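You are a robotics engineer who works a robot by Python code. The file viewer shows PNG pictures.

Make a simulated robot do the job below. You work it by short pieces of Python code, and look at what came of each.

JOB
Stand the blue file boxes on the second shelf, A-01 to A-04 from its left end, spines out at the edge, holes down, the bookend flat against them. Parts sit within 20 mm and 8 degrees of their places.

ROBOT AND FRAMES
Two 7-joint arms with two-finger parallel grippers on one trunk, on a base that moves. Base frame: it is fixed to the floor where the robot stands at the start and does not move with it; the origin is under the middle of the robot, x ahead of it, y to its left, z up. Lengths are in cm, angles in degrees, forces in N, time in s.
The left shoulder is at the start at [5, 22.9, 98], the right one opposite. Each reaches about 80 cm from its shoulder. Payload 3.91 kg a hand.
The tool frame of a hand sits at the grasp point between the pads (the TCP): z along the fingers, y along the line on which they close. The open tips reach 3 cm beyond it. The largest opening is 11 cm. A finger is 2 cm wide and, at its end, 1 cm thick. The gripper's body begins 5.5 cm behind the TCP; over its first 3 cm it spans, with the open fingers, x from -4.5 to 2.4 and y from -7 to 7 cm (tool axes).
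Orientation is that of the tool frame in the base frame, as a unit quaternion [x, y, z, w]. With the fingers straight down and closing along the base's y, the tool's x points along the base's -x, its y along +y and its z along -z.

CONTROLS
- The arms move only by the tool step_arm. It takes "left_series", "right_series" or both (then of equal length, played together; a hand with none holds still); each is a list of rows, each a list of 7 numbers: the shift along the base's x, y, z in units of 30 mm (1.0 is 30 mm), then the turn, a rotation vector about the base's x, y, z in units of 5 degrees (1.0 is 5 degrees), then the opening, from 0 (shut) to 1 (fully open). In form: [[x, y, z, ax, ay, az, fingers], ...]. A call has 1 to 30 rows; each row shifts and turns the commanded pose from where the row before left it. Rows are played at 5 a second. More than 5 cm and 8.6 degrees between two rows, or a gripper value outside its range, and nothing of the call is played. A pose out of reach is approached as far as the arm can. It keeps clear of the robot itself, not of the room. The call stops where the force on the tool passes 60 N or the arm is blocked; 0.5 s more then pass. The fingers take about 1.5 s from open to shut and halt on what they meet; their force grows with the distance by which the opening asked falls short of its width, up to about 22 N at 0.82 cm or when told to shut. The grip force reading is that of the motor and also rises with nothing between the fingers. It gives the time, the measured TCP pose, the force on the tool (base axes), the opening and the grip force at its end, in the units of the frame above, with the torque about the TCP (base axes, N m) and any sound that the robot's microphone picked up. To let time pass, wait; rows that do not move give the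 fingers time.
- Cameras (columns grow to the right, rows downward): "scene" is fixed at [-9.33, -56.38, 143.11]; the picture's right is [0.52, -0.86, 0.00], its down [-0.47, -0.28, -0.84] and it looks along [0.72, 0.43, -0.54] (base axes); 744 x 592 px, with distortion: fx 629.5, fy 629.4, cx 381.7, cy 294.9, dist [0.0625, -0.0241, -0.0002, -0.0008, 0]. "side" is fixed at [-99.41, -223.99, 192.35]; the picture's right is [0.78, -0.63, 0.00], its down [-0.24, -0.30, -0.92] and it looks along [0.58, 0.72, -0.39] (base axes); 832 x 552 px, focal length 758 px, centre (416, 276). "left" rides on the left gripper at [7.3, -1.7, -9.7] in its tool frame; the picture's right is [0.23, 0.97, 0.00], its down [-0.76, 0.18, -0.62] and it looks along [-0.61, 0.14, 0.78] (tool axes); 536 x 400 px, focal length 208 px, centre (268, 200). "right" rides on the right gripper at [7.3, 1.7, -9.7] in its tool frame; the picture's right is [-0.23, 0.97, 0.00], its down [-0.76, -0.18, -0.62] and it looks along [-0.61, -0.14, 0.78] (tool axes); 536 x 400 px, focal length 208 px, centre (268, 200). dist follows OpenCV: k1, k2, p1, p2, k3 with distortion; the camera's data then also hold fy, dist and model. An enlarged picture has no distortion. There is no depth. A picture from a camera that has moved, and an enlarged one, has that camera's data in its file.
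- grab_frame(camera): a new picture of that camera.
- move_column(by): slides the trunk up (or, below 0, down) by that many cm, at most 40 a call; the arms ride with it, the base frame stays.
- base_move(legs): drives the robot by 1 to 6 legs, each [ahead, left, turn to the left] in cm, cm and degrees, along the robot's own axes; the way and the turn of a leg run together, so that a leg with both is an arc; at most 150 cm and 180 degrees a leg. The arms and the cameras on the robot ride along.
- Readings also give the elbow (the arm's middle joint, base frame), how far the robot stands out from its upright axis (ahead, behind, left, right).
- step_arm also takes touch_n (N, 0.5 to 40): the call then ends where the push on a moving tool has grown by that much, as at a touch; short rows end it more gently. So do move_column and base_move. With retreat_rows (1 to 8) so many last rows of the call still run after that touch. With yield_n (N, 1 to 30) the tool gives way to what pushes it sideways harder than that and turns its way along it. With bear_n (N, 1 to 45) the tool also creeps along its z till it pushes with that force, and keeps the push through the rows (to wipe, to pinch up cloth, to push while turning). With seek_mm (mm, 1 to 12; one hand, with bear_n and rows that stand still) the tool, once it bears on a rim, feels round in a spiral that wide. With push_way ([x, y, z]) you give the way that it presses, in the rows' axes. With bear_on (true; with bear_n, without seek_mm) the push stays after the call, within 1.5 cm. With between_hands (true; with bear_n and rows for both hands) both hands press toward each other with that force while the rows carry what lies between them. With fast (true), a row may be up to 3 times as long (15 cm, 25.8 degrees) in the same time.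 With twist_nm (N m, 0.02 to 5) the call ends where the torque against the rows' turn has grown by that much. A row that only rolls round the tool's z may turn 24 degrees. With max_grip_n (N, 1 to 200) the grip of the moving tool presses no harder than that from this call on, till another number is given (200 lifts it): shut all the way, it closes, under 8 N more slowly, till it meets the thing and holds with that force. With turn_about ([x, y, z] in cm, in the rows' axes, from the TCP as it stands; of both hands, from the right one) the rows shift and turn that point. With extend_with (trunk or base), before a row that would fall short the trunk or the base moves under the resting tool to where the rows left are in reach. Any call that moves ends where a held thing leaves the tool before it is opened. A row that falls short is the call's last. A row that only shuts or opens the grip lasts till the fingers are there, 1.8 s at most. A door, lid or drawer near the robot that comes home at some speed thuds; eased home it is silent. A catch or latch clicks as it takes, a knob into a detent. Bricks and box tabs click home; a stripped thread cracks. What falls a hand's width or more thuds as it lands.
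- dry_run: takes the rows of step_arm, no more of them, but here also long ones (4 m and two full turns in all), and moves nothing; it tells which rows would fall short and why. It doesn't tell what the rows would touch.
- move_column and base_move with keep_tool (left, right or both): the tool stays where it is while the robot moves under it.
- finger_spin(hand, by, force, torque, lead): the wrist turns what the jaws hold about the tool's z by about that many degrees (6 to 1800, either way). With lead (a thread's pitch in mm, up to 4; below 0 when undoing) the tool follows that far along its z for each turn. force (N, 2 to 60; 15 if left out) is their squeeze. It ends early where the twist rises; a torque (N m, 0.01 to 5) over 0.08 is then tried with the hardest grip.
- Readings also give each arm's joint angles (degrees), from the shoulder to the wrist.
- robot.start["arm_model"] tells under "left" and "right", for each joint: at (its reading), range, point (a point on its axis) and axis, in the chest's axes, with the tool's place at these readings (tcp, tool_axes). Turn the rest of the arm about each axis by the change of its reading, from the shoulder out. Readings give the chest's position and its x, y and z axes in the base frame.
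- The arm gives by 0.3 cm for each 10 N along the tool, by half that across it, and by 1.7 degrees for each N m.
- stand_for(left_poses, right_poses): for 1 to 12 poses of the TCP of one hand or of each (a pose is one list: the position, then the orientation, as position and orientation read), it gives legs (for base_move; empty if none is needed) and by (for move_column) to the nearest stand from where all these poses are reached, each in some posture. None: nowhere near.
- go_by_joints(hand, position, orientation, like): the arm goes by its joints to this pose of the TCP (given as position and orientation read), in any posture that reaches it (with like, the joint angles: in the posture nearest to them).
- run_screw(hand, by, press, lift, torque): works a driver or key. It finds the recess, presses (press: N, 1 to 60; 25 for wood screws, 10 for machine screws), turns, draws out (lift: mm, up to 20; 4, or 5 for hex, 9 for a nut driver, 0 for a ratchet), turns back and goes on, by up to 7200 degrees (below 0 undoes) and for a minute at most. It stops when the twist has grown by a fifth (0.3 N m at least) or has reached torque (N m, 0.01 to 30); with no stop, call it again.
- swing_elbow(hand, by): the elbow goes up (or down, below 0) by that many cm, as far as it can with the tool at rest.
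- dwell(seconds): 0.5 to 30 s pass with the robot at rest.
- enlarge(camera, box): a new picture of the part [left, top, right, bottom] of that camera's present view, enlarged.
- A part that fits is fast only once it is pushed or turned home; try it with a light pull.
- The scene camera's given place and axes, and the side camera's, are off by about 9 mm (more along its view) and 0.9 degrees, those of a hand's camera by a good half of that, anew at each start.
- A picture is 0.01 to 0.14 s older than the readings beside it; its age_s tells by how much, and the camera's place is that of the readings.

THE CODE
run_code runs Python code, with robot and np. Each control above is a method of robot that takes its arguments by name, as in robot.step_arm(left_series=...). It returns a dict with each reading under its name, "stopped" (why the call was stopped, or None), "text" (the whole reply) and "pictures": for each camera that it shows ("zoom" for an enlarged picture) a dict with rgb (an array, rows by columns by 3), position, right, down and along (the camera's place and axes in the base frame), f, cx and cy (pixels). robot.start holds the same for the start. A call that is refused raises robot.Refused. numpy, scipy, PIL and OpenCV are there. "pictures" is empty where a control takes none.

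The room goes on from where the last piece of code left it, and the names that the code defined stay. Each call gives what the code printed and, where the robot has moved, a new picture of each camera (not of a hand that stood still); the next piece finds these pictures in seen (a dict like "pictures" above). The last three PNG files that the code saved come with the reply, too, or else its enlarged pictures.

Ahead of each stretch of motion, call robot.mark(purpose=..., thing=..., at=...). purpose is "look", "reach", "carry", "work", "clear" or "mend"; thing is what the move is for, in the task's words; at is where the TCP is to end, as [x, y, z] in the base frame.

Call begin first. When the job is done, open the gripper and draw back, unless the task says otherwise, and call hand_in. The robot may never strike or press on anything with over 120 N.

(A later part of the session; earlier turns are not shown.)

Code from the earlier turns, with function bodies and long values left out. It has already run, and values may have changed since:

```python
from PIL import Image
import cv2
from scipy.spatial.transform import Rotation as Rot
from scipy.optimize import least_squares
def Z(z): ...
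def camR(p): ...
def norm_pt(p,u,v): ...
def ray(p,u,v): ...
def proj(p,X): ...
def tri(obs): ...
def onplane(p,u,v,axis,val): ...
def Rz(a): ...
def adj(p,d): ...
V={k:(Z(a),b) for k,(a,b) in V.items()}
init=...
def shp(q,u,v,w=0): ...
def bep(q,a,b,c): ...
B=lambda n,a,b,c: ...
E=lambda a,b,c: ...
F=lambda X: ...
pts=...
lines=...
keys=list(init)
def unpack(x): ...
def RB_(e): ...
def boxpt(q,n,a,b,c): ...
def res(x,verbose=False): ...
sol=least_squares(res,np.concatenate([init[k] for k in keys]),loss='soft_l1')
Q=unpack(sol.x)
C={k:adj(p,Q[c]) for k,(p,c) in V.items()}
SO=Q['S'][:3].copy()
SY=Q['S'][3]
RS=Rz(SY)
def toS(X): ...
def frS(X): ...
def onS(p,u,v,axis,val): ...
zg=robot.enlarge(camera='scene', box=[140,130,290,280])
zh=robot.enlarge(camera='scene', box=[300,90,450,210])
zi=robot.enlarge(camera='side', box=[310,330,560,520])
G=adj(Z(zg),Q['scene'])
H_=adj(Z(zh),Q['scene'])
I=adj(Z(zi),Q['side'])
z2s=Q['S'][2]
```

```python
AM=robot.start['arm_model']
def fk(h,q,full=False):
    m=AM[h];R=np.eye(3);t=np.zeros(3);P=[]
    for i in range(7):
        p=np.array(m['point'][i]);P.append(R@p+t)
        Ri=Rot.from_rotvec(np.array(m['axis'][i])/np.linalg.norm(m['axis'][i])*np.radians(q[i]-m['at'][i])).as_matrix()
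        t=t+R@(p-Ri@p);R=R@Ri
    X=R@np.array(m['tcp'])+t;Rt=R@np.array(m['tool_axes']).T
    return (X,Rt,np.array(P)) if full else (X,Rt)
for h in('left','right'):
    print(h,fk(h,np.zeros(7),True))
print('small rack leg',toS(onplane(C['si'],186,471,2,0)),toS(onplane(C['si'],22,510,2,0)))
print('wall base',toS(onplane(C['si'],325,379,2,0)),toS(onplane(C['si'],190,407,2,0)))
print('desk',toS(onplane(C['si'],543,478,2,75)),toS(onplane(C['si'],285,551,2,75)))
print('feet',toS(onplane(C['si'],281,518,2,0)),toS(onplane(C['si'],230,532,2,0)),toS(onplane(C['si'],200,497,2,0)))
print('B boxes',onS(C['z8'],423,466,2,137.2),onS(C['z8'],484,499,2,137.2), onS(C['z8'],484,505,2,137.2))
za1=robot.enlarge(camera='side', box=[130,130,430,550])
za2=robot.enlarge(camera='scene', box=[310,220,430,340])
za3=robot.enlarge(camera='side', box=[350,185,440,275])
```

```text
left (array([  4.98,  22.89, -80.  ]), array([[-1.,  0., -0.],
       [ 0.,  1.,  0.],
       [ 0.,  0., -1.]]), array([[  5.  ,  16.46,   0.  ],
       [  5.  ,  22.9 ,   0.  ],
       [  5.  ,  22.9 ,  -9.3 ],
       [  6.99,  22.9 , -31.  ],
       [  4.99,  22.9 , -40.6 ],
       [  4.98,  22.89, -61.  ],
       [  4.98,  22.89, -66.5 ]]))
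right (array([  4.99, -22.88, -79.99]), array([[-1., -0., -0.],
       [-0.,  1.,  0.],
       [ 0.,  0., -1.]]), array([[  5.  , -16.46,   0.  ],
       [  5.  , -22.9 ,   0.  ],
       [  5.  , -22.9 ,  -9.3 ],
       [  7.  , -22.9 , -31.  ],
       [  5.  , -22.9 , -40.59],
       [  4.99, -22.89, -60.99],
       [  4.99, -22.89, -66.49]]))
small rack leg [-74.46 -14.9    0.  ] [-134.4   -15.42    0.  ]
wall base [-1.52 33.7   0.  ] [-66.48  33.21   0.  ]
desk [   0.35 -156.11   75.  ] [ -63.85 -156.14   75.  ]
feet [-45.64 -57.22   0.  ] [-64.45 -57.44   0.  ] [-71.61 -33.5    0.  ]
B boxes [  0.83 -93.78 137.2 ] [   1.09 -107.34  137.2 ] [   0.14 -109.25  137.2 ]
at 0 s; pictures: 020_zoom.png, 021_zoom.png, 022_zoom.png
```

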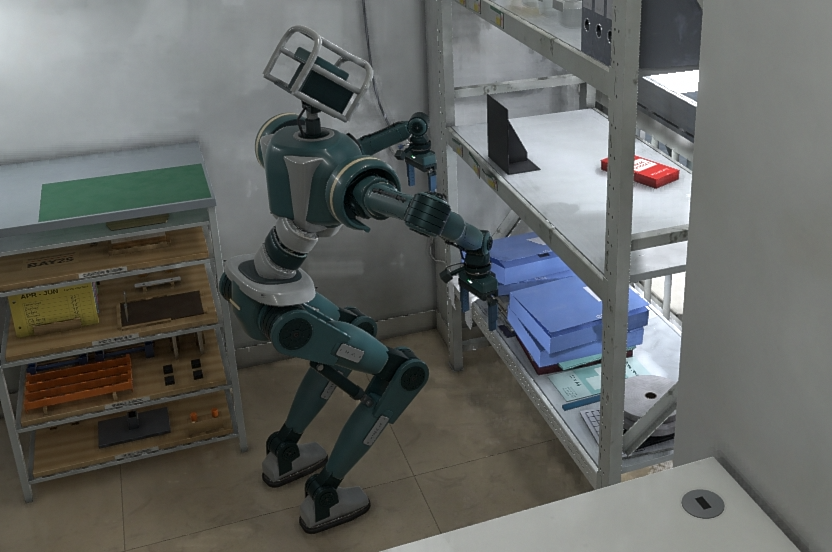

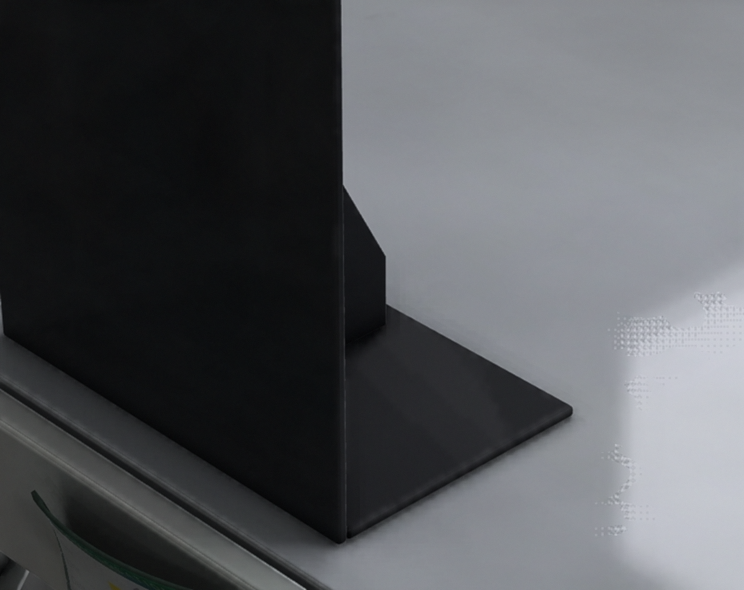

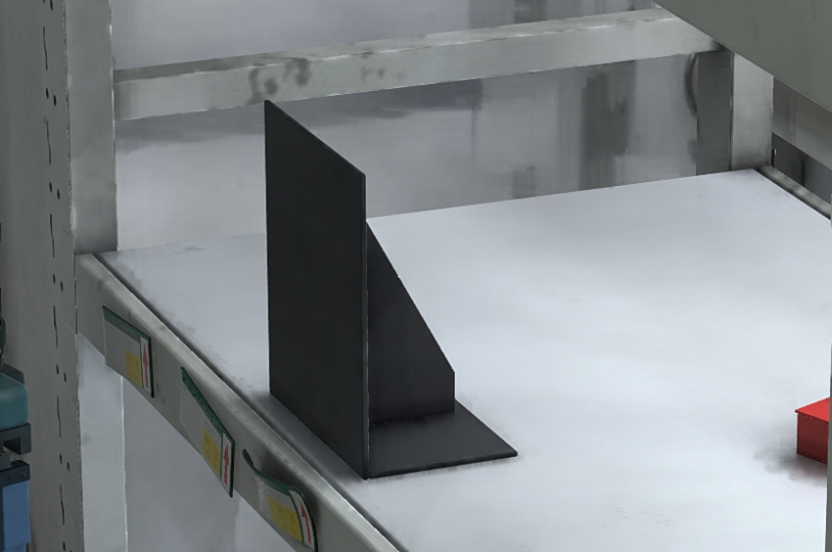

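```python
A3=adj(Z(za3),Q['side']);A2=adj(Z(za2),Q['scene'])
print('rib',[onS(A3,*uv,1,-37) for uv in[(455,373),(455,413),(368,222)]],[onS(A2,*uv,1,-37) for uv in[(386,257),(386,325),(344,186)]])
print(toS(tri([(A3,455,373),(A2,386,257)])[0]))
def Rx(a): return Rot.from_euler('x',a,degrees=True).as_matrix()
def Ry(a): return Rot.from_euler('y',a,degrees=True).as_matrix()
R00=np.array([[0,0,1.],[0,1,0],[-1,0,0]])  # fingers along +u, camera below, closing along v
def toolS(yaw,pitch,roll): return Rz(yaw)@Ry(pitch)@Rx(roll)@R00   # pitch>0 = down; roll +90: camera to the left, -90: to the right, 180: up
def chestS(st): return np.array([st[0],st[1],st[3]]),Rz(st[2])
def jac(h,q):
    m=AM[h];R=np.eye(3);t=np.zeros(3);P=[];A=[]
    for i in range(7):
        p=np.array(m['point'][i]);a=np.array(m['axis'][i]);a=a/np.linalg.norm(a);P.append(R@p+t);A.append(R@a)
        th=np.radians(q[i]-m['at'][i]);K=np.array([[0,-a[2],a[1]],[a[2],0,-a[0]],[-a[1],a[0],0]]);Ri=np.eye(3)+np.sin(th)*K+(1-np.cos(th))*K@K
        t=t+R@(p-Ri@p);R=R@Ri
    X=R@np.array(m['tcp'])+t;Rt=R@np.array(m['tool_axes']).T;P=np.array(P);A=np.array(A)
    return X,Rt,P,np.vstack([np.cross(A,X-P).T,20*A.T])
def ik(h,X,R,q0,it=60,w=0.15):
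    rg=np.array(AM[h]['range']);mid=rg.mean(1);half=(rg[:,1]-rg[:,0])/2;q=np.array(q0,float)
    for k in range(it):
        x,r,P,J=jac(h,q);e=np.r_[X-x,20*Rot.from_matrix(R@r.T).as_rotvec()]
        Ji=J.T@np.linalg.inv(J@J.T+1.0*np.eye(6));g=-w*((q-mid)/half)**3*(k<it-6)
        dq=Ji@e+(np.eye(7)-Ji@J)@g;dq*=min(1,0.3/np.abs(dq).max()) if np.abs(dq).max()>0 else 1
        q=np.clip(q+np.degrees(dq),rg[:,0],rg[:,1])
    x,r,P,J=jac(h,q);return q,np.linalg.norm(np.r_[X-x,20*Rot.from_matrix(R@r.T).as_rotvec()]),P
def ikS(h,st,X,R,q0,**k):
    c,Rc=chestS(st);q,e,P=ik(h,(np.array(X,float)-c)@Rc,Rc.T@R,q0,**k);return q,e,P@Rc.T+c
rng=np.random.default_rng(0)
def allik(h,st,X,R,n=14):
    rg=np.array(AM[h]['range']);out=[]
    for i in range(n):
        q,e,P=ikS(h,st,X,R,rg[:,0]+(rg[:,1]-rg[:,0])*rng.random(7),it=90)
        if e<0.3 and all(np.abs(q-o[0]).max()>40 for o in out): out.append((q,P[3]))
    return out
st=(-60,-44,8,81)
for name,h,X,ypr in[('R grip L camR','right',(-4,-28,54),(13,5,-90)),('R grip L camL','right',(-4,-28,54),(13,5,90)),('R grip R camR','right',(-3,-61,52),(5,0,-90)),('R grip R camL','right',(-3,-61,52),(5,0,90)),
  ('L spine cam near','left',(-12,-24,56),(-50,0,-90)),('L spine cam far','left',(-12,-24,56),(-50,0,90)),('L place cam down','left',(4,-5,106),(0,0,0)),('L place cam up','left',(4,-5,106),(0,0,180)),
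  ('L pre cam down','left',(-23,-5,108),(0,0,0)),('L pre cam up','left',(-23,-5,108),(0,0,180))]:
    print(name)
    for q,el in allik(h,st,X,toolS(*ypr)): print('   ',np.round(q),np.round(el))
```

```text
rib [array([ 11. , -37. ,  92.9]), array([ 10.99, -37.  ,  90.29]), array([  5.43, -37.  , 103.3 ])] [array([ 11.22, -37.  ,  92.73]), array([ 11.22, -37.  ,  90.18]), array([  9.44, -37.  ,  96.02])]
[ 10.83 -37.41  93.07]
R grip L camR
    [ 18. -18. -35.  73. 106.  35. 160.] [-43. -54.  54.]
    [  90.  -20. -147.   73. -164.   77. -126.] [-25. -51.  79.]
    [ 28.  -7. -54.  73. -60. -50. -12.] [-37. -58.  55.]
R grip L camL
    [  66.   -1. -108.   73.  -20.  -76. -158.] [-24. -60.  68.]
    [ 22. -13. -43.  73. -68. -42. 163.] [-41. -56.  54.]
    [ 25. -10. -48.  73. 116.  45. -15.] [-39. -57.  54.]
R grip R camR
    [ 10.  38. -39. 101. -61. -41.   8.] [-44. -83.  56.]
    [  -1.  -15.   15.  101. -127.   15.   23.] [-52. -59.  51.]
    [ -3.   7.  -4. 101. 137.  11. 139.] [-51. -69.  50.]
R grip R camL
    [  8.  36. -37. 101. 119.  39.   7.] [-44. -83.  56.]
    [ -3.  -1.   2. 101.  -4.  -8.  93.] [-52. -66.  50.]
    [  -3.   -8.    8.  101. -145.   10. -132.] [-52. -62.  50.]
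    [  43.   51.  -86.  101.  -51.  -64. -152.] [-34. -86.  66.]
L spine cam near
    [ 52.  55. -87.  96.  37.  27. 115.] [-47.   6.  69.]
    [  7.  18.  -5.  96. 100. -52.  15.] [-54. -11.  52.]
    [   8.   22.   -9.   96.  -76.   48. -167.] [-54.  -9.  53.]
    [  64.   55. -102.   96. -128.  -32.  -76.] [-45.   6.  72.]
L spine cam far
    [ 24.  48. -46.  96. -22.  24. -20.] [-51.   3.  61.]
    [   7.   14.   -1.   96.   95.  -56. -165.] [-54. -13.  51.]
    [  68.   54. -109.   96. -123.  -34.  101.] [-44.   6.  73.]
    [ 41.  54. -71.  96.  18.  24. -51.] [-48.   5.  67.]
L place cam down
    [ 91.  33. -35.  70.  43. -53.  13.] [-34.  -1.  83.]
    [ 118.   45.  -89.   70. -117.   33. -145.] [-41.   2.  92.]
    [  84.   13.   -1.   70. -157.   65.  172.] [-29.  -9.  80.]
    [ 85.   5.  11.  70.  15. -68. -17.] [-28. -13.  80.]
L place cam up
    [101. -19.  58.  70. -17. -67. 131.] [-28. -25.  88.]
    [ 107.   43.  -69.   70. -123.   40.   28.] [-39.   2.  89.]
    [ 114.   44.  -81.   70.   61.  -36. -148.] [-40.   2.  91.]
L pre cam down
    [ 92.  69. -26. 117.  67. -75.  34.] [-51.   9.  83.]
    [ 110.   76.  -49.  117. -109.   66. -143.] [-55.  10.  85.]
    [  20.  110.   27.  117.  -99.   42. -135.] [-65.   8.  93.]
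L pre cam up
    [ 104.   75.  -43.  117. -110.   68.   37.] [-54.  10.  85.]
    [  17.  109.   30.  117.   80.  -44. -136.] [-64.   8.  92.]
    [  -7.  102.   60.  117. -103.   53.   42.] [-60.   9.  89.]
    [ 30. 146.  -6. 117. -63.   5.  31.] [-72.  -5. 104.]
at 0 s; pictures: none, as the robot has not moved
```

```python
from scipy.spatial.transform import Slerp, RotationSpline
from scipy.interpolate import CubicSpline, PchipInterpolator
last=dict(robot.start); grip={'left':1.0,'right':1.0}; HIST=[]
def upd(r):
    global last
    for k,v in r.items():
        if k!='pictures': last[k]=v
    HIST.append(r); return r
def pose(h,r=None):
    r=r or last; return toS(r[h+'_position']), RS.T@Rot.from_quat(r[h+'_orientation']).as_matrix()
def ypr(R):
    return Rot.from_matrix(R@R00.T).as_euler('ZYX',degrees=True)
def stand():
    c=toS(last['chest position']);a=np.array(last['chest axes'][0])@RS
    return (c[0],c[1],np.degrees(np.arctan2(a[1],a[0])),c[2])
def show(r=None,hs=('left','right')):
    r=r or last
    print('t',r['t'],'stopped',r.get('stopped'),'stand',np.round(stand(),1))
    for h in hs:
        X,R=pose(h,r);print(h,X,'ypr',ypr(R),'F',np.array(r[h+'_ft_force'])@RS,'T',np.array(r[h+'_ft_torque'])@RS,'w',r[h+'_grip_width'],'gf',r[h+'_grip_force'],'q',np.round(r[h+'_joint angles']),'el',np.round(toS(r[h+'_elbow'])))
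    std=('t:','left_','right_','trunk','robot x','stands','chest','at ')
    for l in r['text'].split('\n'):
        if not l.startswith(std): print('>>',l)
def mark(p,t,X): robot.mark(purpose=p,thing=t,at=[round(float(a),1) for a in frS(X)])
robot.mark(purpose='reach',thing='blue file boxes',at=[10,-43,51])
r=upd(robot.base_move(legs=[[-10,0,-7]]));show(r)
r=upd(robot.move_column(by=-17));show(r);print(r['stands out'],r['trunk travel left (down, up)'])
```

```text
t 5.0 stopped stopped in leg 1: the robot was blocked (the scanner: something stands in the base's way); the commanded pose is now the measured one stand [-60.9 -43.6   8.9  98. ]
left [-17.16 -13.21  75.87] ypr [-167.83   89.89 -176.73] F [-0.54 -0.67 -0.1 ] T [-0.   -0.03 -0.01] w 11.0 gf 0.1 q [  51.   36.  -40.   98.   60. -115.   41.] el [-41.   0.  83.]
right [-30.38 -80.39  67.73] ypr [102.17  89.89  93.27] F [ 0.7   0.09 -0.1 ] T [-0.   -0.03  0.03] w 11.02 gf 0.0 q [  26.  105.  -61.  131. -103.   56. -145.] el [-49. -96. 104.]
>> stops so far: 1
>> stopped in leg 1: the robot was blocked (the scanner: something stands in the base's way); the commanded pose is now the measured one
t 7.7 stopped None stand [-60.8 -43.7   8.9  81. ]
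left [-17.25 -13.13  58.99] ypr [-167.88   89.89 -176.67] F [-0.19 -0.05 -0.2 ] T [0.01 0.   0.02] w 11.0 gf 0.0 q [  51.   36.  -40.   98.   60. -115.   42.] el [-42.   0.  66.]
right [-30.35 -80.36  50.76] ypr [102.17  89.89  93.27] F [0.55 0.26 0.2 ] T [0.02 0.01 0.  ] w 11.02 gf 0.0 q [  25.  105.  -60.  132. -103.   55. -145.] el [-50. -96.  87.]
>> stops so far: 1
[52.6, 29.5, 47.8, 59.7] [-3.0, 47.3]
at 8 s; pictures: scene, right, left, side
```

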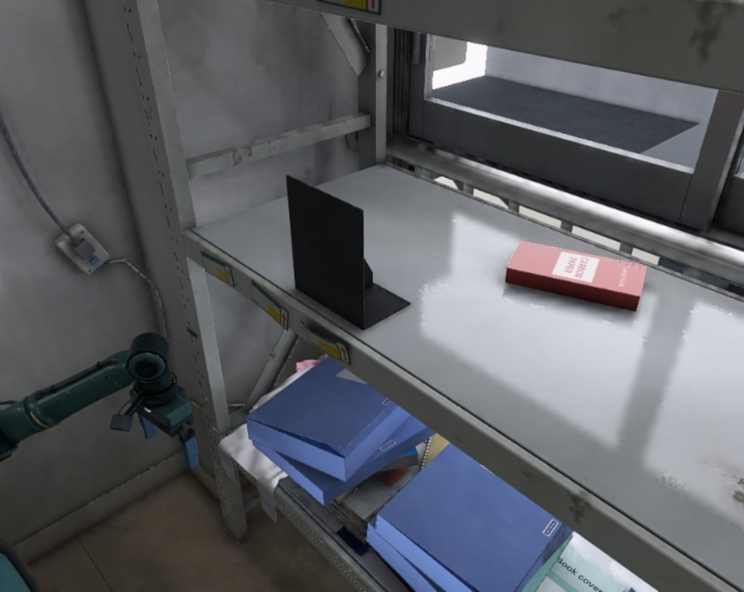

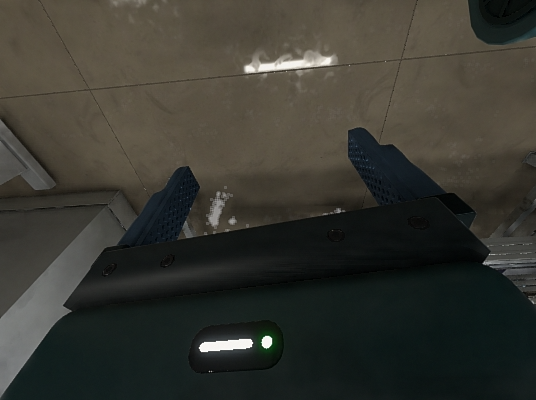

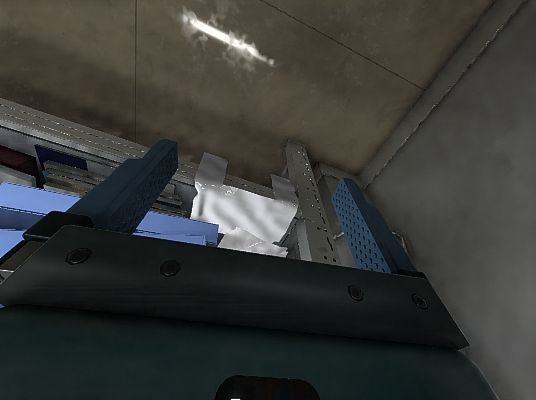

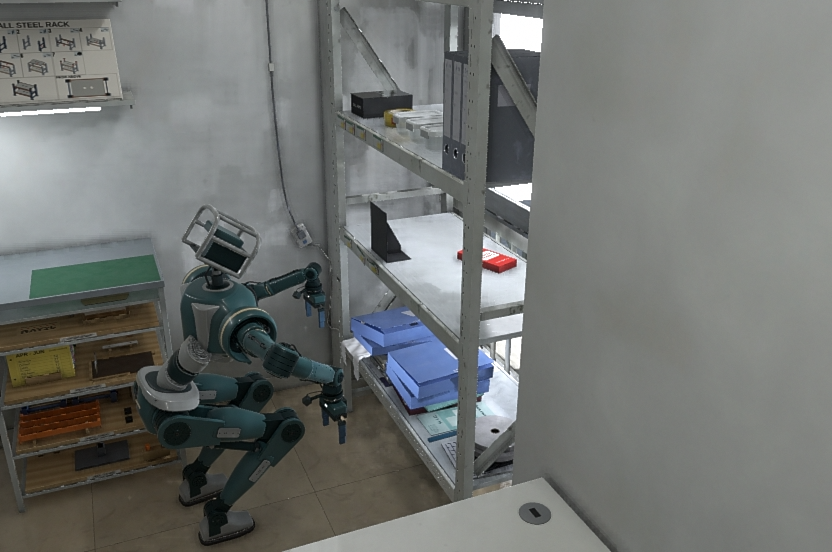

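```python
def plan(h,wps,n=None,v=4.0,w=7.5,start=None,ease=True):
    """wps: list of (X,R,opening or None) in rack frame -> smooth sampled poses"""
    X0,R0=start or pose(h); Xs=[X0]+[np.array(p[0],float) for p in wps]; Rs=[R0]+[p[1] for p in wps]
    g=[grip[h]]
    for p in wps: g.append(p[2] if len(p)>2 and p[2] is not None else g[-1])
    d=[max(np.linalg.norm(Xs[i+1]-Xs[i])/v,np.degrees(Rot.from_matrix(Rs[i+1]@Rs[i].T).magnitude())/w,0.05) for i in range(len(wps))]
    s=np.r_[0,np.cumsum(d)]
    fx=PchipInterpolator(s,np.array(Xs));fg=PchipInterpolator(s,g);fr=Slerp(s,Rot.from_matrix(Rs))
    N=n or int(np.ceil(s[-1]+(1 if ease else 0)))
    while True:
        wt=np.ones(N)
        if ease and N>=4: wt[0]=wt[-1]=0.5
        ss=np.clip(np.cumsum(wt)/wt.sum()*s[-1],0,s[-1])
        out=[(fx(t),fr(t).as_matrix(),float(np.clip(fg(t),0,1))) for t in ss]
        pp=[(X0,R0)]+out
        ok=all(np.linalg.norm(b[0]-a[0])<4.9 and np.degrees(Rot.from_matrix(b[1]@a[1].T).magnitude())<8.5 for a,b in zip(pp,pp[1:]))
        if ok: return out
        N+=1
def torows(h,P,start=None):
    X,R=start or pose(h);rows=[]
    for x,r,g in P:
        rows.append([float(a) for a in np.r_[RS@(x-X)/3,RS@np.degrees(Rot.from_matrix(r@R.T).as_rotvec())/5,g]]);X,R=x,r
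    return rows
def plan2(L=None,Rr=None,n=None,**k):
    P={h:plan(h,w,n=n,**k) for h,w in(('left',L),('right',Rr)) if w}
    while len({len(p) for p in P.values()})>1:
        N=max(len(p) for p in P.values());P={h:plan(h,w,n=N,**k) for h,w in(('left',L),('right',Rr)) if w}
    return P
def sim(P,q0=None,st=None,every=3):
    out={}
    for h,p in P.items():
        q=np.array((q0 or {}).get(h,last[h+'_joint angles']),float)
        for i,(x,r,g) in enumerate(p):
            q,e,J=ikS(h,st or stand(),x,r,q,it=12,w=0.05)
            if i%every==every-1 or i==len(p)-1 or e>0.3: print(h,i,x,np.round(q),'err %.2f'%e,'el',np.round(J[3]),'wr',np.round(J[5]))
        out[h]=q
    return out
def dry(P):
    r=robot.dry_run(**{h+'_series':torows(h,p) for h,p in P.items()});print(r['text']);return r
def run(P,quiet=False,**k):
    rows={h+'_series':torows(h,p) for h,p in P.items()};N=len(next(iter(rows.values())))
    for i in range(0,N,30):
        r=upd(robot.step_arm(**{a:b[i:i+30] for a,b in rows.items()},**k))
        if r['stopped']: break
    for h,p in P.items(): grip[h]=p[-1][2]
    if not quiet: show(r,hs=tuple(P))
    return r
P=plan2(L=[((-13,-5,55),toolS(-42,0,-90),1)],Rr=[((-20,-64,58),toolS(10,55,45),1),((-7,-43,60),toolS(10,25,90),1)])
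sim(P);dry(P)
```

```text
left 2 [-16.54 -11.78  58.33] [ 48.  46. -39.  99.  72. -97.  43.] err 0.00 el [-45.   4.  67.] wr [-19.  -7.  77.]
left 5 [-15.69 -10.15  57.53] [ 39.  54. -33.  98.  84. -77.  38.] err 0.00 el [-50.   6.  67.] wr [-22.  -1.  73.]
left 8 [-14.84  -8.52  56.73] [ 26.  55. -24.  94.  97. -62.  29.] err 0.00 el [-54.   6.  65.] wr [-24.   3.  69.]
left 11 [-13.99  -6.9   55.93] [ 15.  48. -11.  88. 110. -57.  15.] err 0.00 el [-56.   3.  61.] wr [-26.   6.  63.]
left 14 [-13.14  -5.27  55.13] [ 11.  34.   2.  79. 118. -60.   4.] err 0.00 el [-55.  -2.  56.] wr [-27.   8.  56.]
left 15 [-13.  -5.  55.] [ 11.  31.   5.  78. 118. -62.   3.] err 0.00 el [-55.  -3.  55.] wr [-27.   8.  55.]
right 2 [-27.29 -75.57  53.81] [  27.  104.  -55.  137. -108.   51. -122.] err 0.00 el [-49. -96.  87.] wr [-31. -77.  72.]
right 5 [-23.18 -69.06  56.71] [  30.   93.  -50.  143. -126.   59.  -88.] err 0.00 el [-46. -96.  82.] wr [-31. -71.  74.]
right 8 [-18.64 -61.83  58.36] [  33.   70.  -49.  142. -146.   77.  -64.] err 0.00 el [-40. -93.  72.] wr [-30. -64.  73.]
right 11 [-13.57 -53.66  59.44] [  38.   50.  -55.  134. -164.   81.  -46.] err 0.22 el [-35. -86.  65.] wr [-28. -57.  71.]
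right 12 [-11.76 -50.73  59.7 ] [  45.   45.  -64.  130. -164.   81.  -35.] err 2.79 el [-32. -83.  65.] wr [-27. -54.  71.]
right 13 [ -9.89 -47.7   59.89] [  57.   41.  -78.  124. -164.   80.  -19.] err 4.35 el [-29. -81.  68.] wr [-26. -51.  70.]
right 14 [ -7.98 -44.59  59.99] [  74.   35.  -96.  118. -164.   80.    1.] err 4.40 el [-25. -77.  73.] wr [-25. -48.  69.]
right 15 [ -7. -43.  60.] [  86.   29. -110.  114. -164.   79.   16.] err 2.89 el [-23. -74.  78.] wr [-24. -46.  68.]
every row is in reach
at 8 s; pictures: scene, side
```

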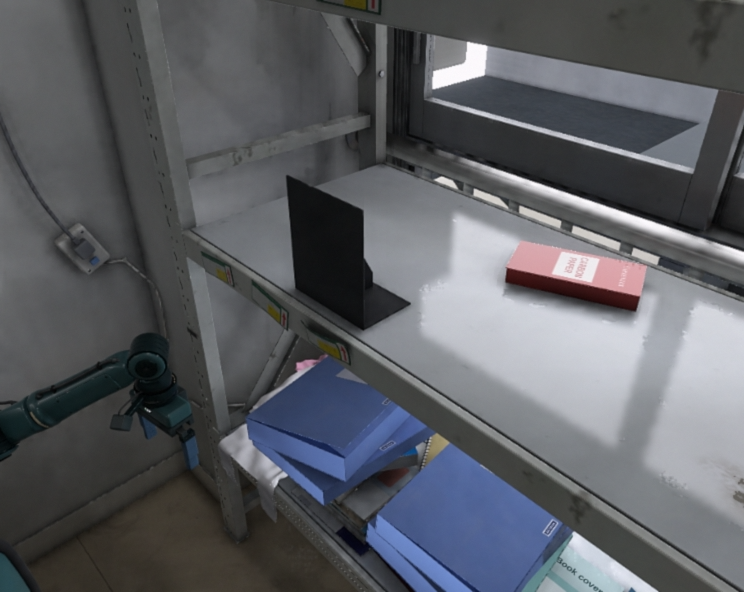

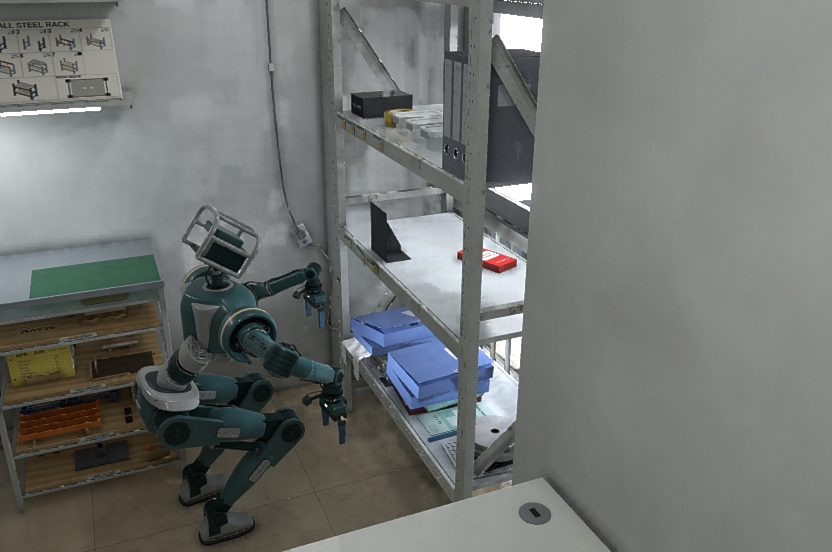

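```python
P=plan2(L=[((-13,-5,54),toolS(-42,0,-90),1)])
mark('reach','blue file box (spine)',(-13,-5,54))
r=run(P)
```

```text
t 10.9 stopped None stand [-60.8 -43.7   8.9  81. ]
left [-12.99  -5.02  54.03] ypr [-41.53   0.14 -90.47] F [-1.4  -0.18 -1.2 ] T [ 0.03 -0.02 -0.01] w 11.0 gf 0.0 q [ 11.  28.   8.  76. 115. -64.   3.] el [-55.  -4.  55.]
>> left joints allow a turn about the tool's z of: [170.0, -190.0]
>> stops so far: 1
at 11 s; pictures: scene, left, side
```

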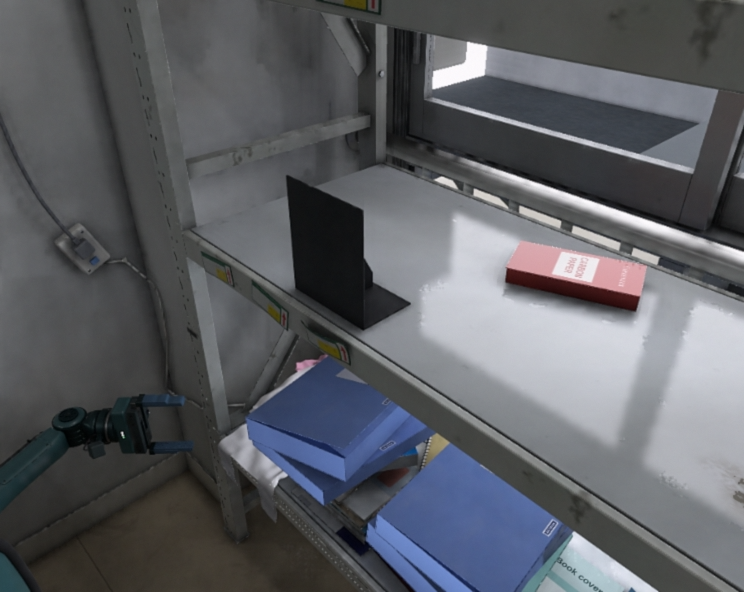

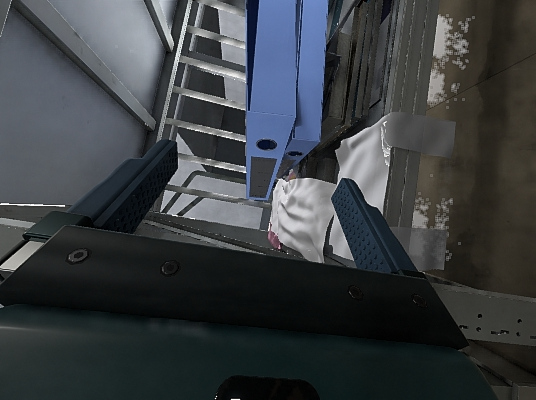

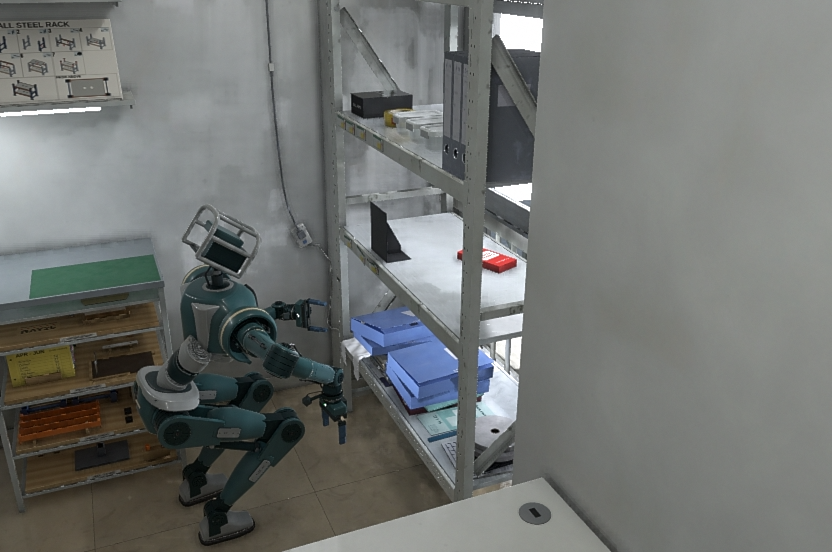

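```python
zl=robot.enlarge(camera='left', box=[230,145,320,212])
im=Z(zl)['rgb'];im=cv2.rotate(im,cv2.ROTATE_180);
im=np.clip((im/255.)**0.7*255*1.2,0,255).astype(np.uint8)
Image.fromarray(im).resize((1072,1200),Image.LANCZOS).save('a.png')
zl2=robot.enlarge(camera='left', box=[200,0,460,200])
im=Z(zl2)['rgb'];im=np.clip((im/255.)**0.6*255*1.1,0,255).astype(np.uint8)
Image.fromarray(im).resize((1072,800),Image.LANCZOS).save('b.png')
```

```text
at 11 s; pictures: a.png, b.png
```

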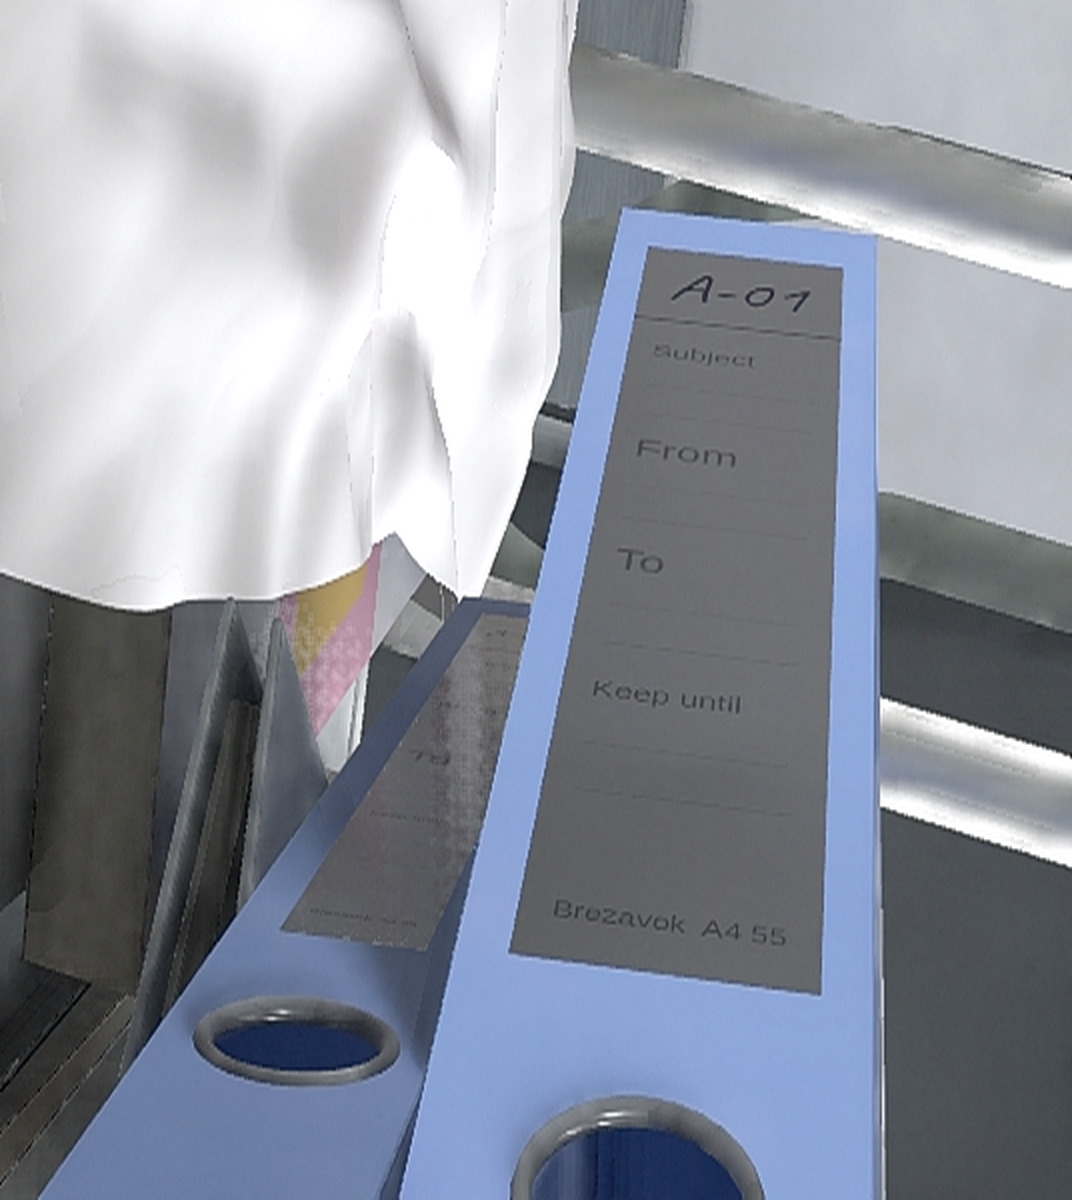

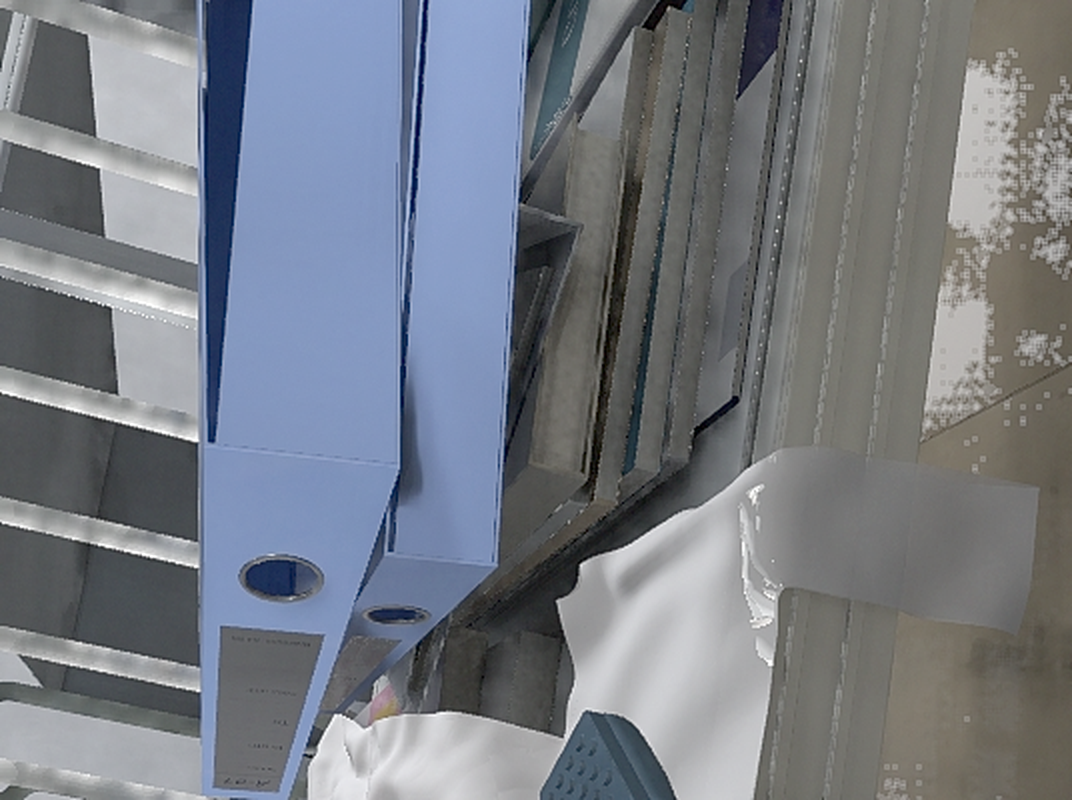

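```python
V['zl']=(Z(zl),'left');V['zl2']=(Z(zl2),'left')
pts+=[('zl2',102,221,B('LT',0,0,1)),('zl2',199.3,232.7,B('LT',0,0,0)),('zl2',193.2,276.7,B('LB',0,0,1)),('zl2',247.8,282.2,B('LB',0,0,0)),
 ('zl',535-877/2,399-237/3,B('LT',1,0,1)),('zl',535-622/2,399-208/3,B('LT',1,0,0)),('zl',535-463/2,399-598/3,B('LB',1,0,0))]
# hand-camera offsets live in the tool frame
def adjh(p,d):
    Rc=camR(p);return adj(p,np.r_[Rc@d[:3],Rc@d[3:]])
def ADJ(p,c,q): return adjh(p,q[c]) if c in('left','right') else adj(p,q[c])
def res(x,verbose=False):
    q=unpack(x);r=[]
    C={k:ADJ(p,c,q) for k,(p,c) in V.items()}
    for v,u,w,f in pts:
        e=proj(C[v],f(q))[0]-[u,w]; r+=list(e/1.5)
        if verbose and np.abs(e).max()>2.5: print(v,u,w,e)
    for v,u,w,f,g in lines:
        a,b=proj(C[v],[f(q),g(q)]);d=(b-a)/np.linalg.norm(b-a);ee=np.array([u,w])-a;e=d[0]*ee[1]-d[1]*ee[0];r.append(e/1.5)
        if verbose and abs(e)>2.5: print('line',v,u,w,e)
    for c,s in(('scene',1),('side',1),('left',.55),('right',.55)): r+=list(q[c][:3]/(.55*s))+list(q[c][3:]/(.55*s))
    r+=[(q['dims'][2]-5.5)/.3,(q['dims'][3]-3.5)/.3]
    for t,b in(('LT','LB'),('RT','RB')):
        nb=RB_(q[b][3:6])[:,2];nt=RB_(q[t][3:6])[:,2]
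        r+=list((nb-nt)[:2]/0.02); r.append((boxpt(q,t,.3,.5,0)-boxpt(q,b,0,0,1))@nb/.3)
    return np.array(r)
sol=least_squares(res,sol.x,loss='soft_l1');Q=unpack(sol.x);res(sol.x,True)
for k in keys: print(k,Q[k])
def boxS(n): return toS(Q[n][:3]),RS.T@RB_(Q[n][3:6])
print('shelf corner',toS(Q['S'][:3]))
o,Rb=boxS('LT');print(o,Rb)
def tcp_from(tip,R,loc): return np.array(tip)-R@np.array(loc)
tip=o+Rb@[6.5,-11.5,5.3+0.9];print('tip',tip)
Rd=toolS(15,58,-90)
Xd=tcp_from(tip,Rd,[0,-5.5,3]);print(Xd,'lower tip',Xd+Rd@[0,5.5,3])
Xp=Xd+[-4,-1,5]
for q,el in allik('right',stand(),Xp,Rd): print(np.round(q),np.round(el))
```

```text
z6 56 50 [2.88 0.31]
z6 33 58 [-5.37  0.6 ]
ze 240 402 [-2.56  2.24]
ze 470 507 [0.84 3.34]
zf 166 431 [-2.57  0.54]
scene [-0.53 -0.25  0.06 -0.19 -0.23 -0.15]
side [ 0.22  0.47 -0.18 -0.23 -0.2   0.35]
left [ 0.4  -0.11  0.24  0.36  0.13 -0.09]
right [-0.    0.53  0.01 -0.26 -0.    0.02]
dims [31.75 23.66  5.33  3.31]
LT [54.16 12.05 50.55 -1.61  5.49 -4.99]
LB [ 56.02  13.07  46.77 -16.6    4.11  -6.34]
RT [ 48.65 -20.79  50.78  -9.31   0.13   5.92]
RB [ 49.79 -18.3   45.32 -14.87   0.54   5.37]
S [ 61.11  26.46  90.21 -15.41  48.54]
BE [ 51.32 -17.42 -14.3   15.77  18.76   9.58]
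shelf corner [-0.01  0.05 90.21]
[ -2.87 -15.69  50.55] [[ 0.97 -0.25  0.07]
 [ 0.24  0.97  0.11]
 [-0.1  -0.09  0.99]]
tip [  6.69 -24.58  57.07]
[  0.64 -26.2   56.7 ] lower tip [ -2.33 -26.99  51.24]
[ 80.  -1. -81.  67.  50. -78. -28.] [-23. -58.  76.]
[  87.   -1.  -91.   67. -121.   73.  156.] [-22. -58.  79.]
at 11 s; pictures: none, as the robot has not moved
```

```python
tip=o+Rb@[6.0,-11.5,5.3+0.9]; Xd=tcp_from(tip,Rd,[0,-5.5,3])
Xp=Xd+[-6,-3,6]
q1,e,J=ikS('right',stand(),Xp,Rd,[55,-5,-55,80,20,-80,-40],w=0.05);print(q1,e,J[3])
q0=np.array(last['right_joint angles']);c,Rc=chestS(stand())
for s in np.linspace(0,1,11):
    X,R,J=fk('right',q0+(q1-q0)*s,True);X=c+Rc@X;R=Rc@R
    print(round(s,1),X,'tips',X+R@[0,6.5,3],X+R@[0,-6.5,3],'el',c+Rc@J[3])
```

```text
[ 70.5    1.56 -67.45  78.1   37.28 -90.2  -31.08] 4.346770575211758e-14 [-23.37 -59.96  71.38]
0.0 [-30.51 -80.29  50.72] tips [-31.53 -73.87  47.73] [-29.51 -86.71  47.71] el [-49.43 -95.82  87.18]
0.1 [-24.85 -70.85  50.63] tips [-23.35 -63.85  50.69] [-25.57 -75.4   45.15] el [-47.11 -96.11  82.16]
0.2 [-18.4  -62.9   53.76] tips [-14.63 -57.49  56.56] [-20.39 -64.17  47.  ] el [-44.17 -95.28  77.54]
0.3 [-11.76 -57.29  58.43] tips [ -6.31 -54.93  62.42] [-14.38 -54.84  52.23] el [-40.78 -93.37  73.57]
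0.4 [ -5.47 -53.78  62.83] tips [  0.9  -54.68  65.98] [ -7.99 -48.33  58.92] el [-37.15 -90.44  70.42]
0.5 [ -0.05 -51.34  65.67] tips [  6.3  -54.57  66.34] [ -1.68 -44.4   64.94] el [-33.5  -86.63  68.23]
0.6 [  3.89 -48.68  66.5 ] tips [  9.24 -52.76  64.06] [  3.87 -41.87  68.7 ] el [-30.08 -82.06  67.06]
0.7 [  5.66 -44.92  65.71] tips [  9.13 -48.55  60.61] [  7.75 -39.31  69.64] el [-27.16 -76.92  66.89]
0.8 [  4.7  -39.92  64.19] tips [  5.69 -42.49  57.58] [  8.93 -35.85  68.28] el [-24.94 -71.39  67.66]
0.9 [  0.75 -34.36  62.95] tips [ -0.83 -35.91  56.14] [  6.69 -31.58  65.82] el [-23.63 -65.67  69.22]
1.0 [ -5.84 -29.32  62.75] tips [ -9.63 -30.33  56.76] [  1.02 -27.48  63.65] el [-23.37 -59.96  71.38]
at 11 s; pictures: none, as the robot has not moved
```

```python
def jpath(h,q0,q1,pr=False):
    c,Rc=chestS(stand());mx=-99;out=[]
    for s in np.linspace(0,1,11):
        X,R,J=fk(h,q0+(q1-q0)*s,True);X=c+Rc@X;R=Rc@R
        T=[X+R@[0,6.5,3],X+R@[0,-6.5,3]];out.append((X,T))
        if pr: print(round(s,1),X,'tips',*T,'el',c+Rc@J[3],'wr',c+Rc@J[5])
    return max(t[0] for X,T in out for t in T), min(t[2] for X,T in out for t in T)
for X,y in[((-18,-45,64),(15,45,-90)),((-16,-42,66),(15,45,-90)),((-20,-48,64),(20,35,-90)),((-15,-40,64),(20,35,-90)),((-12,-36,66),(20,45,-90))]:
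    q1,e,J=ikS('right',stand(),X,toolS(*y),[45,15,-55,110,0,-80,-40],w=0.05);print(X,y,np.round(q1),round(e,2),jpath('right',q0,q1))
X=(-16,-42,66);q1,e,J=ikS('right',stand(),X,toolS(15,45,-90),[45,15,-55,110,0,-80,-40],w=0.05);jpath('right',q0,q1,True)
```

```text
(-18, -45, 64) (15, 45, -90) [  48.   27.  -58.  134.   20. -107.  -26.] 0.0 (np.float64(-5.208502216420667), np.float64(46.01437790336818))
(-16, -42, 66) (15, 45, -90) [  55.   22.  -60.  127.   23. -107.  -25.] 0.0 (np.float64(-2.8599047979581425), np.float64(46.03748428319467))
(-20, -48, 64) (20, 35, -90) [ 34.  35. -53. 144.   7. -97. -34.] 0.41 (np.float64(-9.359757437052181), np.float64(45.905836744702476))
(-15, -40, 64) (20, 35, -90) [ 43.  21. -58. 127.   6. -95. -35.] 0.0 (np.float64(-4.343013957722302), np.float64(45.5017022985261))
(-12, -36, 66) (20, 45, -90) [ 60.  15. -62. 112.  25. -98. -30.] 0.0 (np.float64(0.8947423924457425), np.float64(45.730380568217974))
0.0 [-30.51 -80.29  50.72] tips [-31.53 -73.87  47.73] [-29.51 -86.71  47.71] el [-49.43 -95.82  87.18] wr [-30.5  -80.32  69.72]
0.1 [-26.78 -69.29  51.59] tips [-25.64 -62.23  51.78] [-27.19 -73.79  46.04] el [-47.59 -96.14  83.16] wr [-29.1  -77.44  68.6 ]
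0.2 [-22.83 -60.35  55.97] tips [-19.64 -54.73  59.04] [-24.47 -61.6   49.11] el [-45.43 -95.75  79.32] wr [-27.79 -74.22  67.97]
0.3 [-18.83 -54.45  61.95] tips [-13.89 -51.72  66.35] [-21.31 -52.04  55.68] el [-43.01 -94.67  75.78] wr [-26.64 -70.74  67.86]
0.4 [-14.93 -51.44  67.53] tips [ -8.8  -51.86  71.2 ] [-17.66 -46.09  63.63] el [-40.4  -92.93  72.63] wr [-25.73 -67.06  68.25]
0.5 [-11.42 -50.28  71.23] tips [ -4.9  -52.96  72.46] [-13.62 -43.49  70.67] el [-37.69 -90.56  69.95] wr [-25.13 -63.27  69.15]
0.6 [ -8.78 -49.62  72.5 ] tips [ -2.86 -53.15  70.56] [ -9.6  -42.99  75.06] el [-35.   -87.63  67.8 ] wr [-24.92 -59.45  70.52]
0.7 [ -7.6  -48.44  71.63] tips [ -3.25 -51.56  66.88] [ -6.42 -43.04  76.18] el [-32.42 -84.2   66.24] wr [-25.16 -55.67  72.3 ]
0.8 [ -8.41 -46.41  69.56] tips [ -6.29 -48.5   63.05] [ -5.01 -42.55  74.54] el [-30.07 -80.35  65.27] wr [-25.9  -52.03  74.43]
0.9 [-11.35 -43.98  67.38] tips [-11.64 -45.11  60.32] [ -6.07 -41.39  71.46] el [-28.04 -76.18  64.9 ] wr [-27.16 -48.61  76.84]
1.0 [-16. -42.  66.] tips [-18.39 -42.64  59.28] [ -9.51 -40.26  68.47] el [-26.43 -71.77  65.09] wr [-28.97 -45.48  79.44]
at 11 s; pictures: none, as the robot has not moved
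```

```python
def gojoints(h,X,R,like):
    r=upd(robot.go_by_joints(hand=h,position=[float(a) for a in frS(X)],orientation=[float(a) for a in Rot.from_matrix(RS@R).as_quat()],like=[float(a) for a in like]));show(r,hs=(h,));return r
X=(-15,-40,64);Rw=toolS(20,38,-90)
q1,e,J=ikS('right',stand(),X,Rw,[45,15,-55,110,0,-80,-40],w=0.05);print(q1,jpath('right',q0,q1))
mark('reach','blue file box A-01',Xd)
r=gojoints('right',X,Rw,q1)
P=plan2(Rr=[(Xd+[-2.5,-1.5,4],Rd,1),(Xd+[0,0,1.5],Rd,1)]);dry(P)
```

```text
[ 46.08  20.92 -58.6  125.66  10.31 -97.06 -33.79] (np.float64(-3.7852398183574945), np.float64(45.596826319646496))
t 14.7 stopped None stand [-60.8 -43.7   8.9  81.2]
right [-15.11 -39.95  64.01] ypr [ 20.05  37.85 -90.  ] F [ 0.71 -0.32  0.  ] T [ 0.01 -0.01 -0.02] w 11.02 gf 0.2 q [ 54.  25. -66. 126.  15. -95. -26.] el [-27. -73.  65.]
>> stops so far: 1
every row is in reach
at 15 s; pictures: scene, right, side
```

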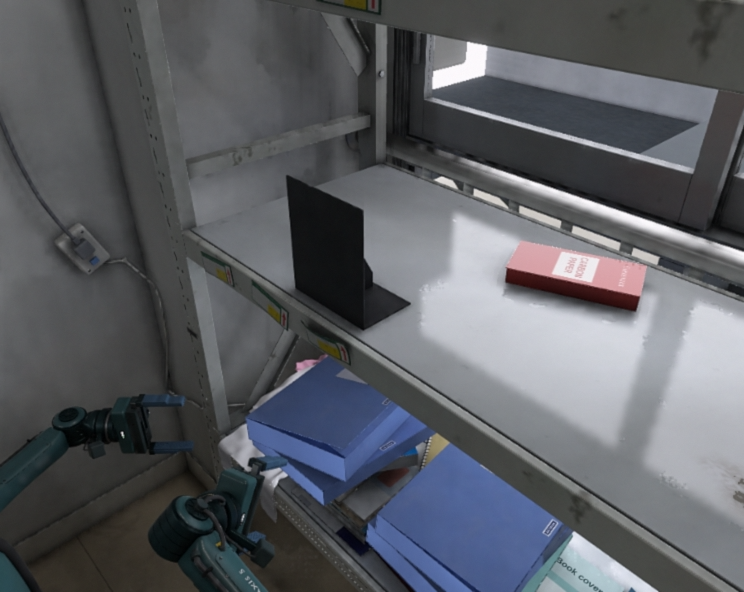

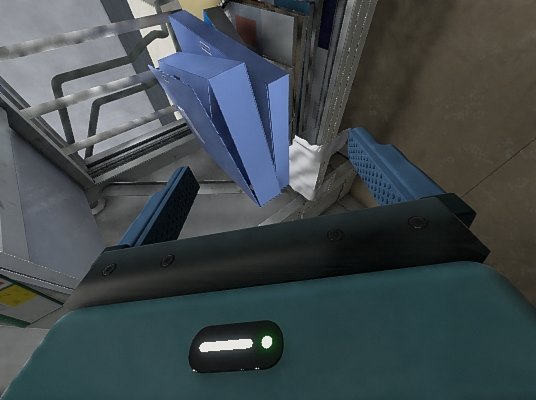

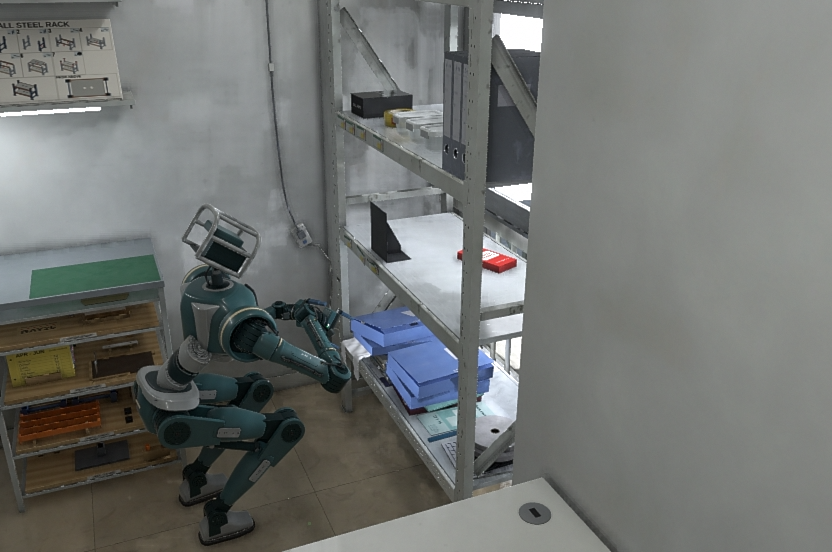

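```python
def cam(name,pic=None): return ADJ(pic or seen[name],name,Q)
def boxcorners(o,R,t):
    L,W=Q['dims'][:2];return np.array([o+R@[a*L,-b*W,c*t] for a in(0,1) for b in(0,1) for c in(0,1)])
EDG=[(0,1),(2,3),(4,5),(6,7),(0,2),(1,3),(4,6),(5,7),(0,4),(1,5),(2,6),(3,7)]
def overlay(p,boxes=(),pts_=(),fn='a.png',s=2,gamma=0.8,segs=()):
    im=cv2.resize(np.clip((p['rgb']/255.)**gamma*255,0,255).astype(np.uint8),None,fx=s,fy=s,interpolation=cv2.INTER_CUBIC)
    S=list(segs)
    for o,R,t in boxes:
        c=boxcorners(o,R,t);S+=[(c[i],c[j]) for i,j in EDG]
    for a,b in S:
        X=frS(np.linspace(a,b,24));ok=((X-p['position'])@p['along'])>1.5
        uv=(proj(p,X)+0.5)*s-0.5
        for k in range(23):
            if ok[k] and ok[k+1] and np.abs(uv[k:k+2]).max()<5000: cv2.line(im,tuple(np.round(uv[k]).astype(int).tolist()),tuple(np.round(uv[k+1]).astype(int).tolist()),(255,255,0),1)
    for X in pts_:
        uv=(proj(p,frS(X))[0]+0.5)*s;cv2.circle(im,tuple(uv.astype(int).tolist()),3,(255,0,0),-1)
    Image.fromarray(im).save(fn)
T5,T3=Q['dims'][2:]
overlay(cam('right'),[(*boxS('LT'),T5),(*boxS('LB'),T3)],[tip])
```

```text
at 15 s; pictures: a.png
```

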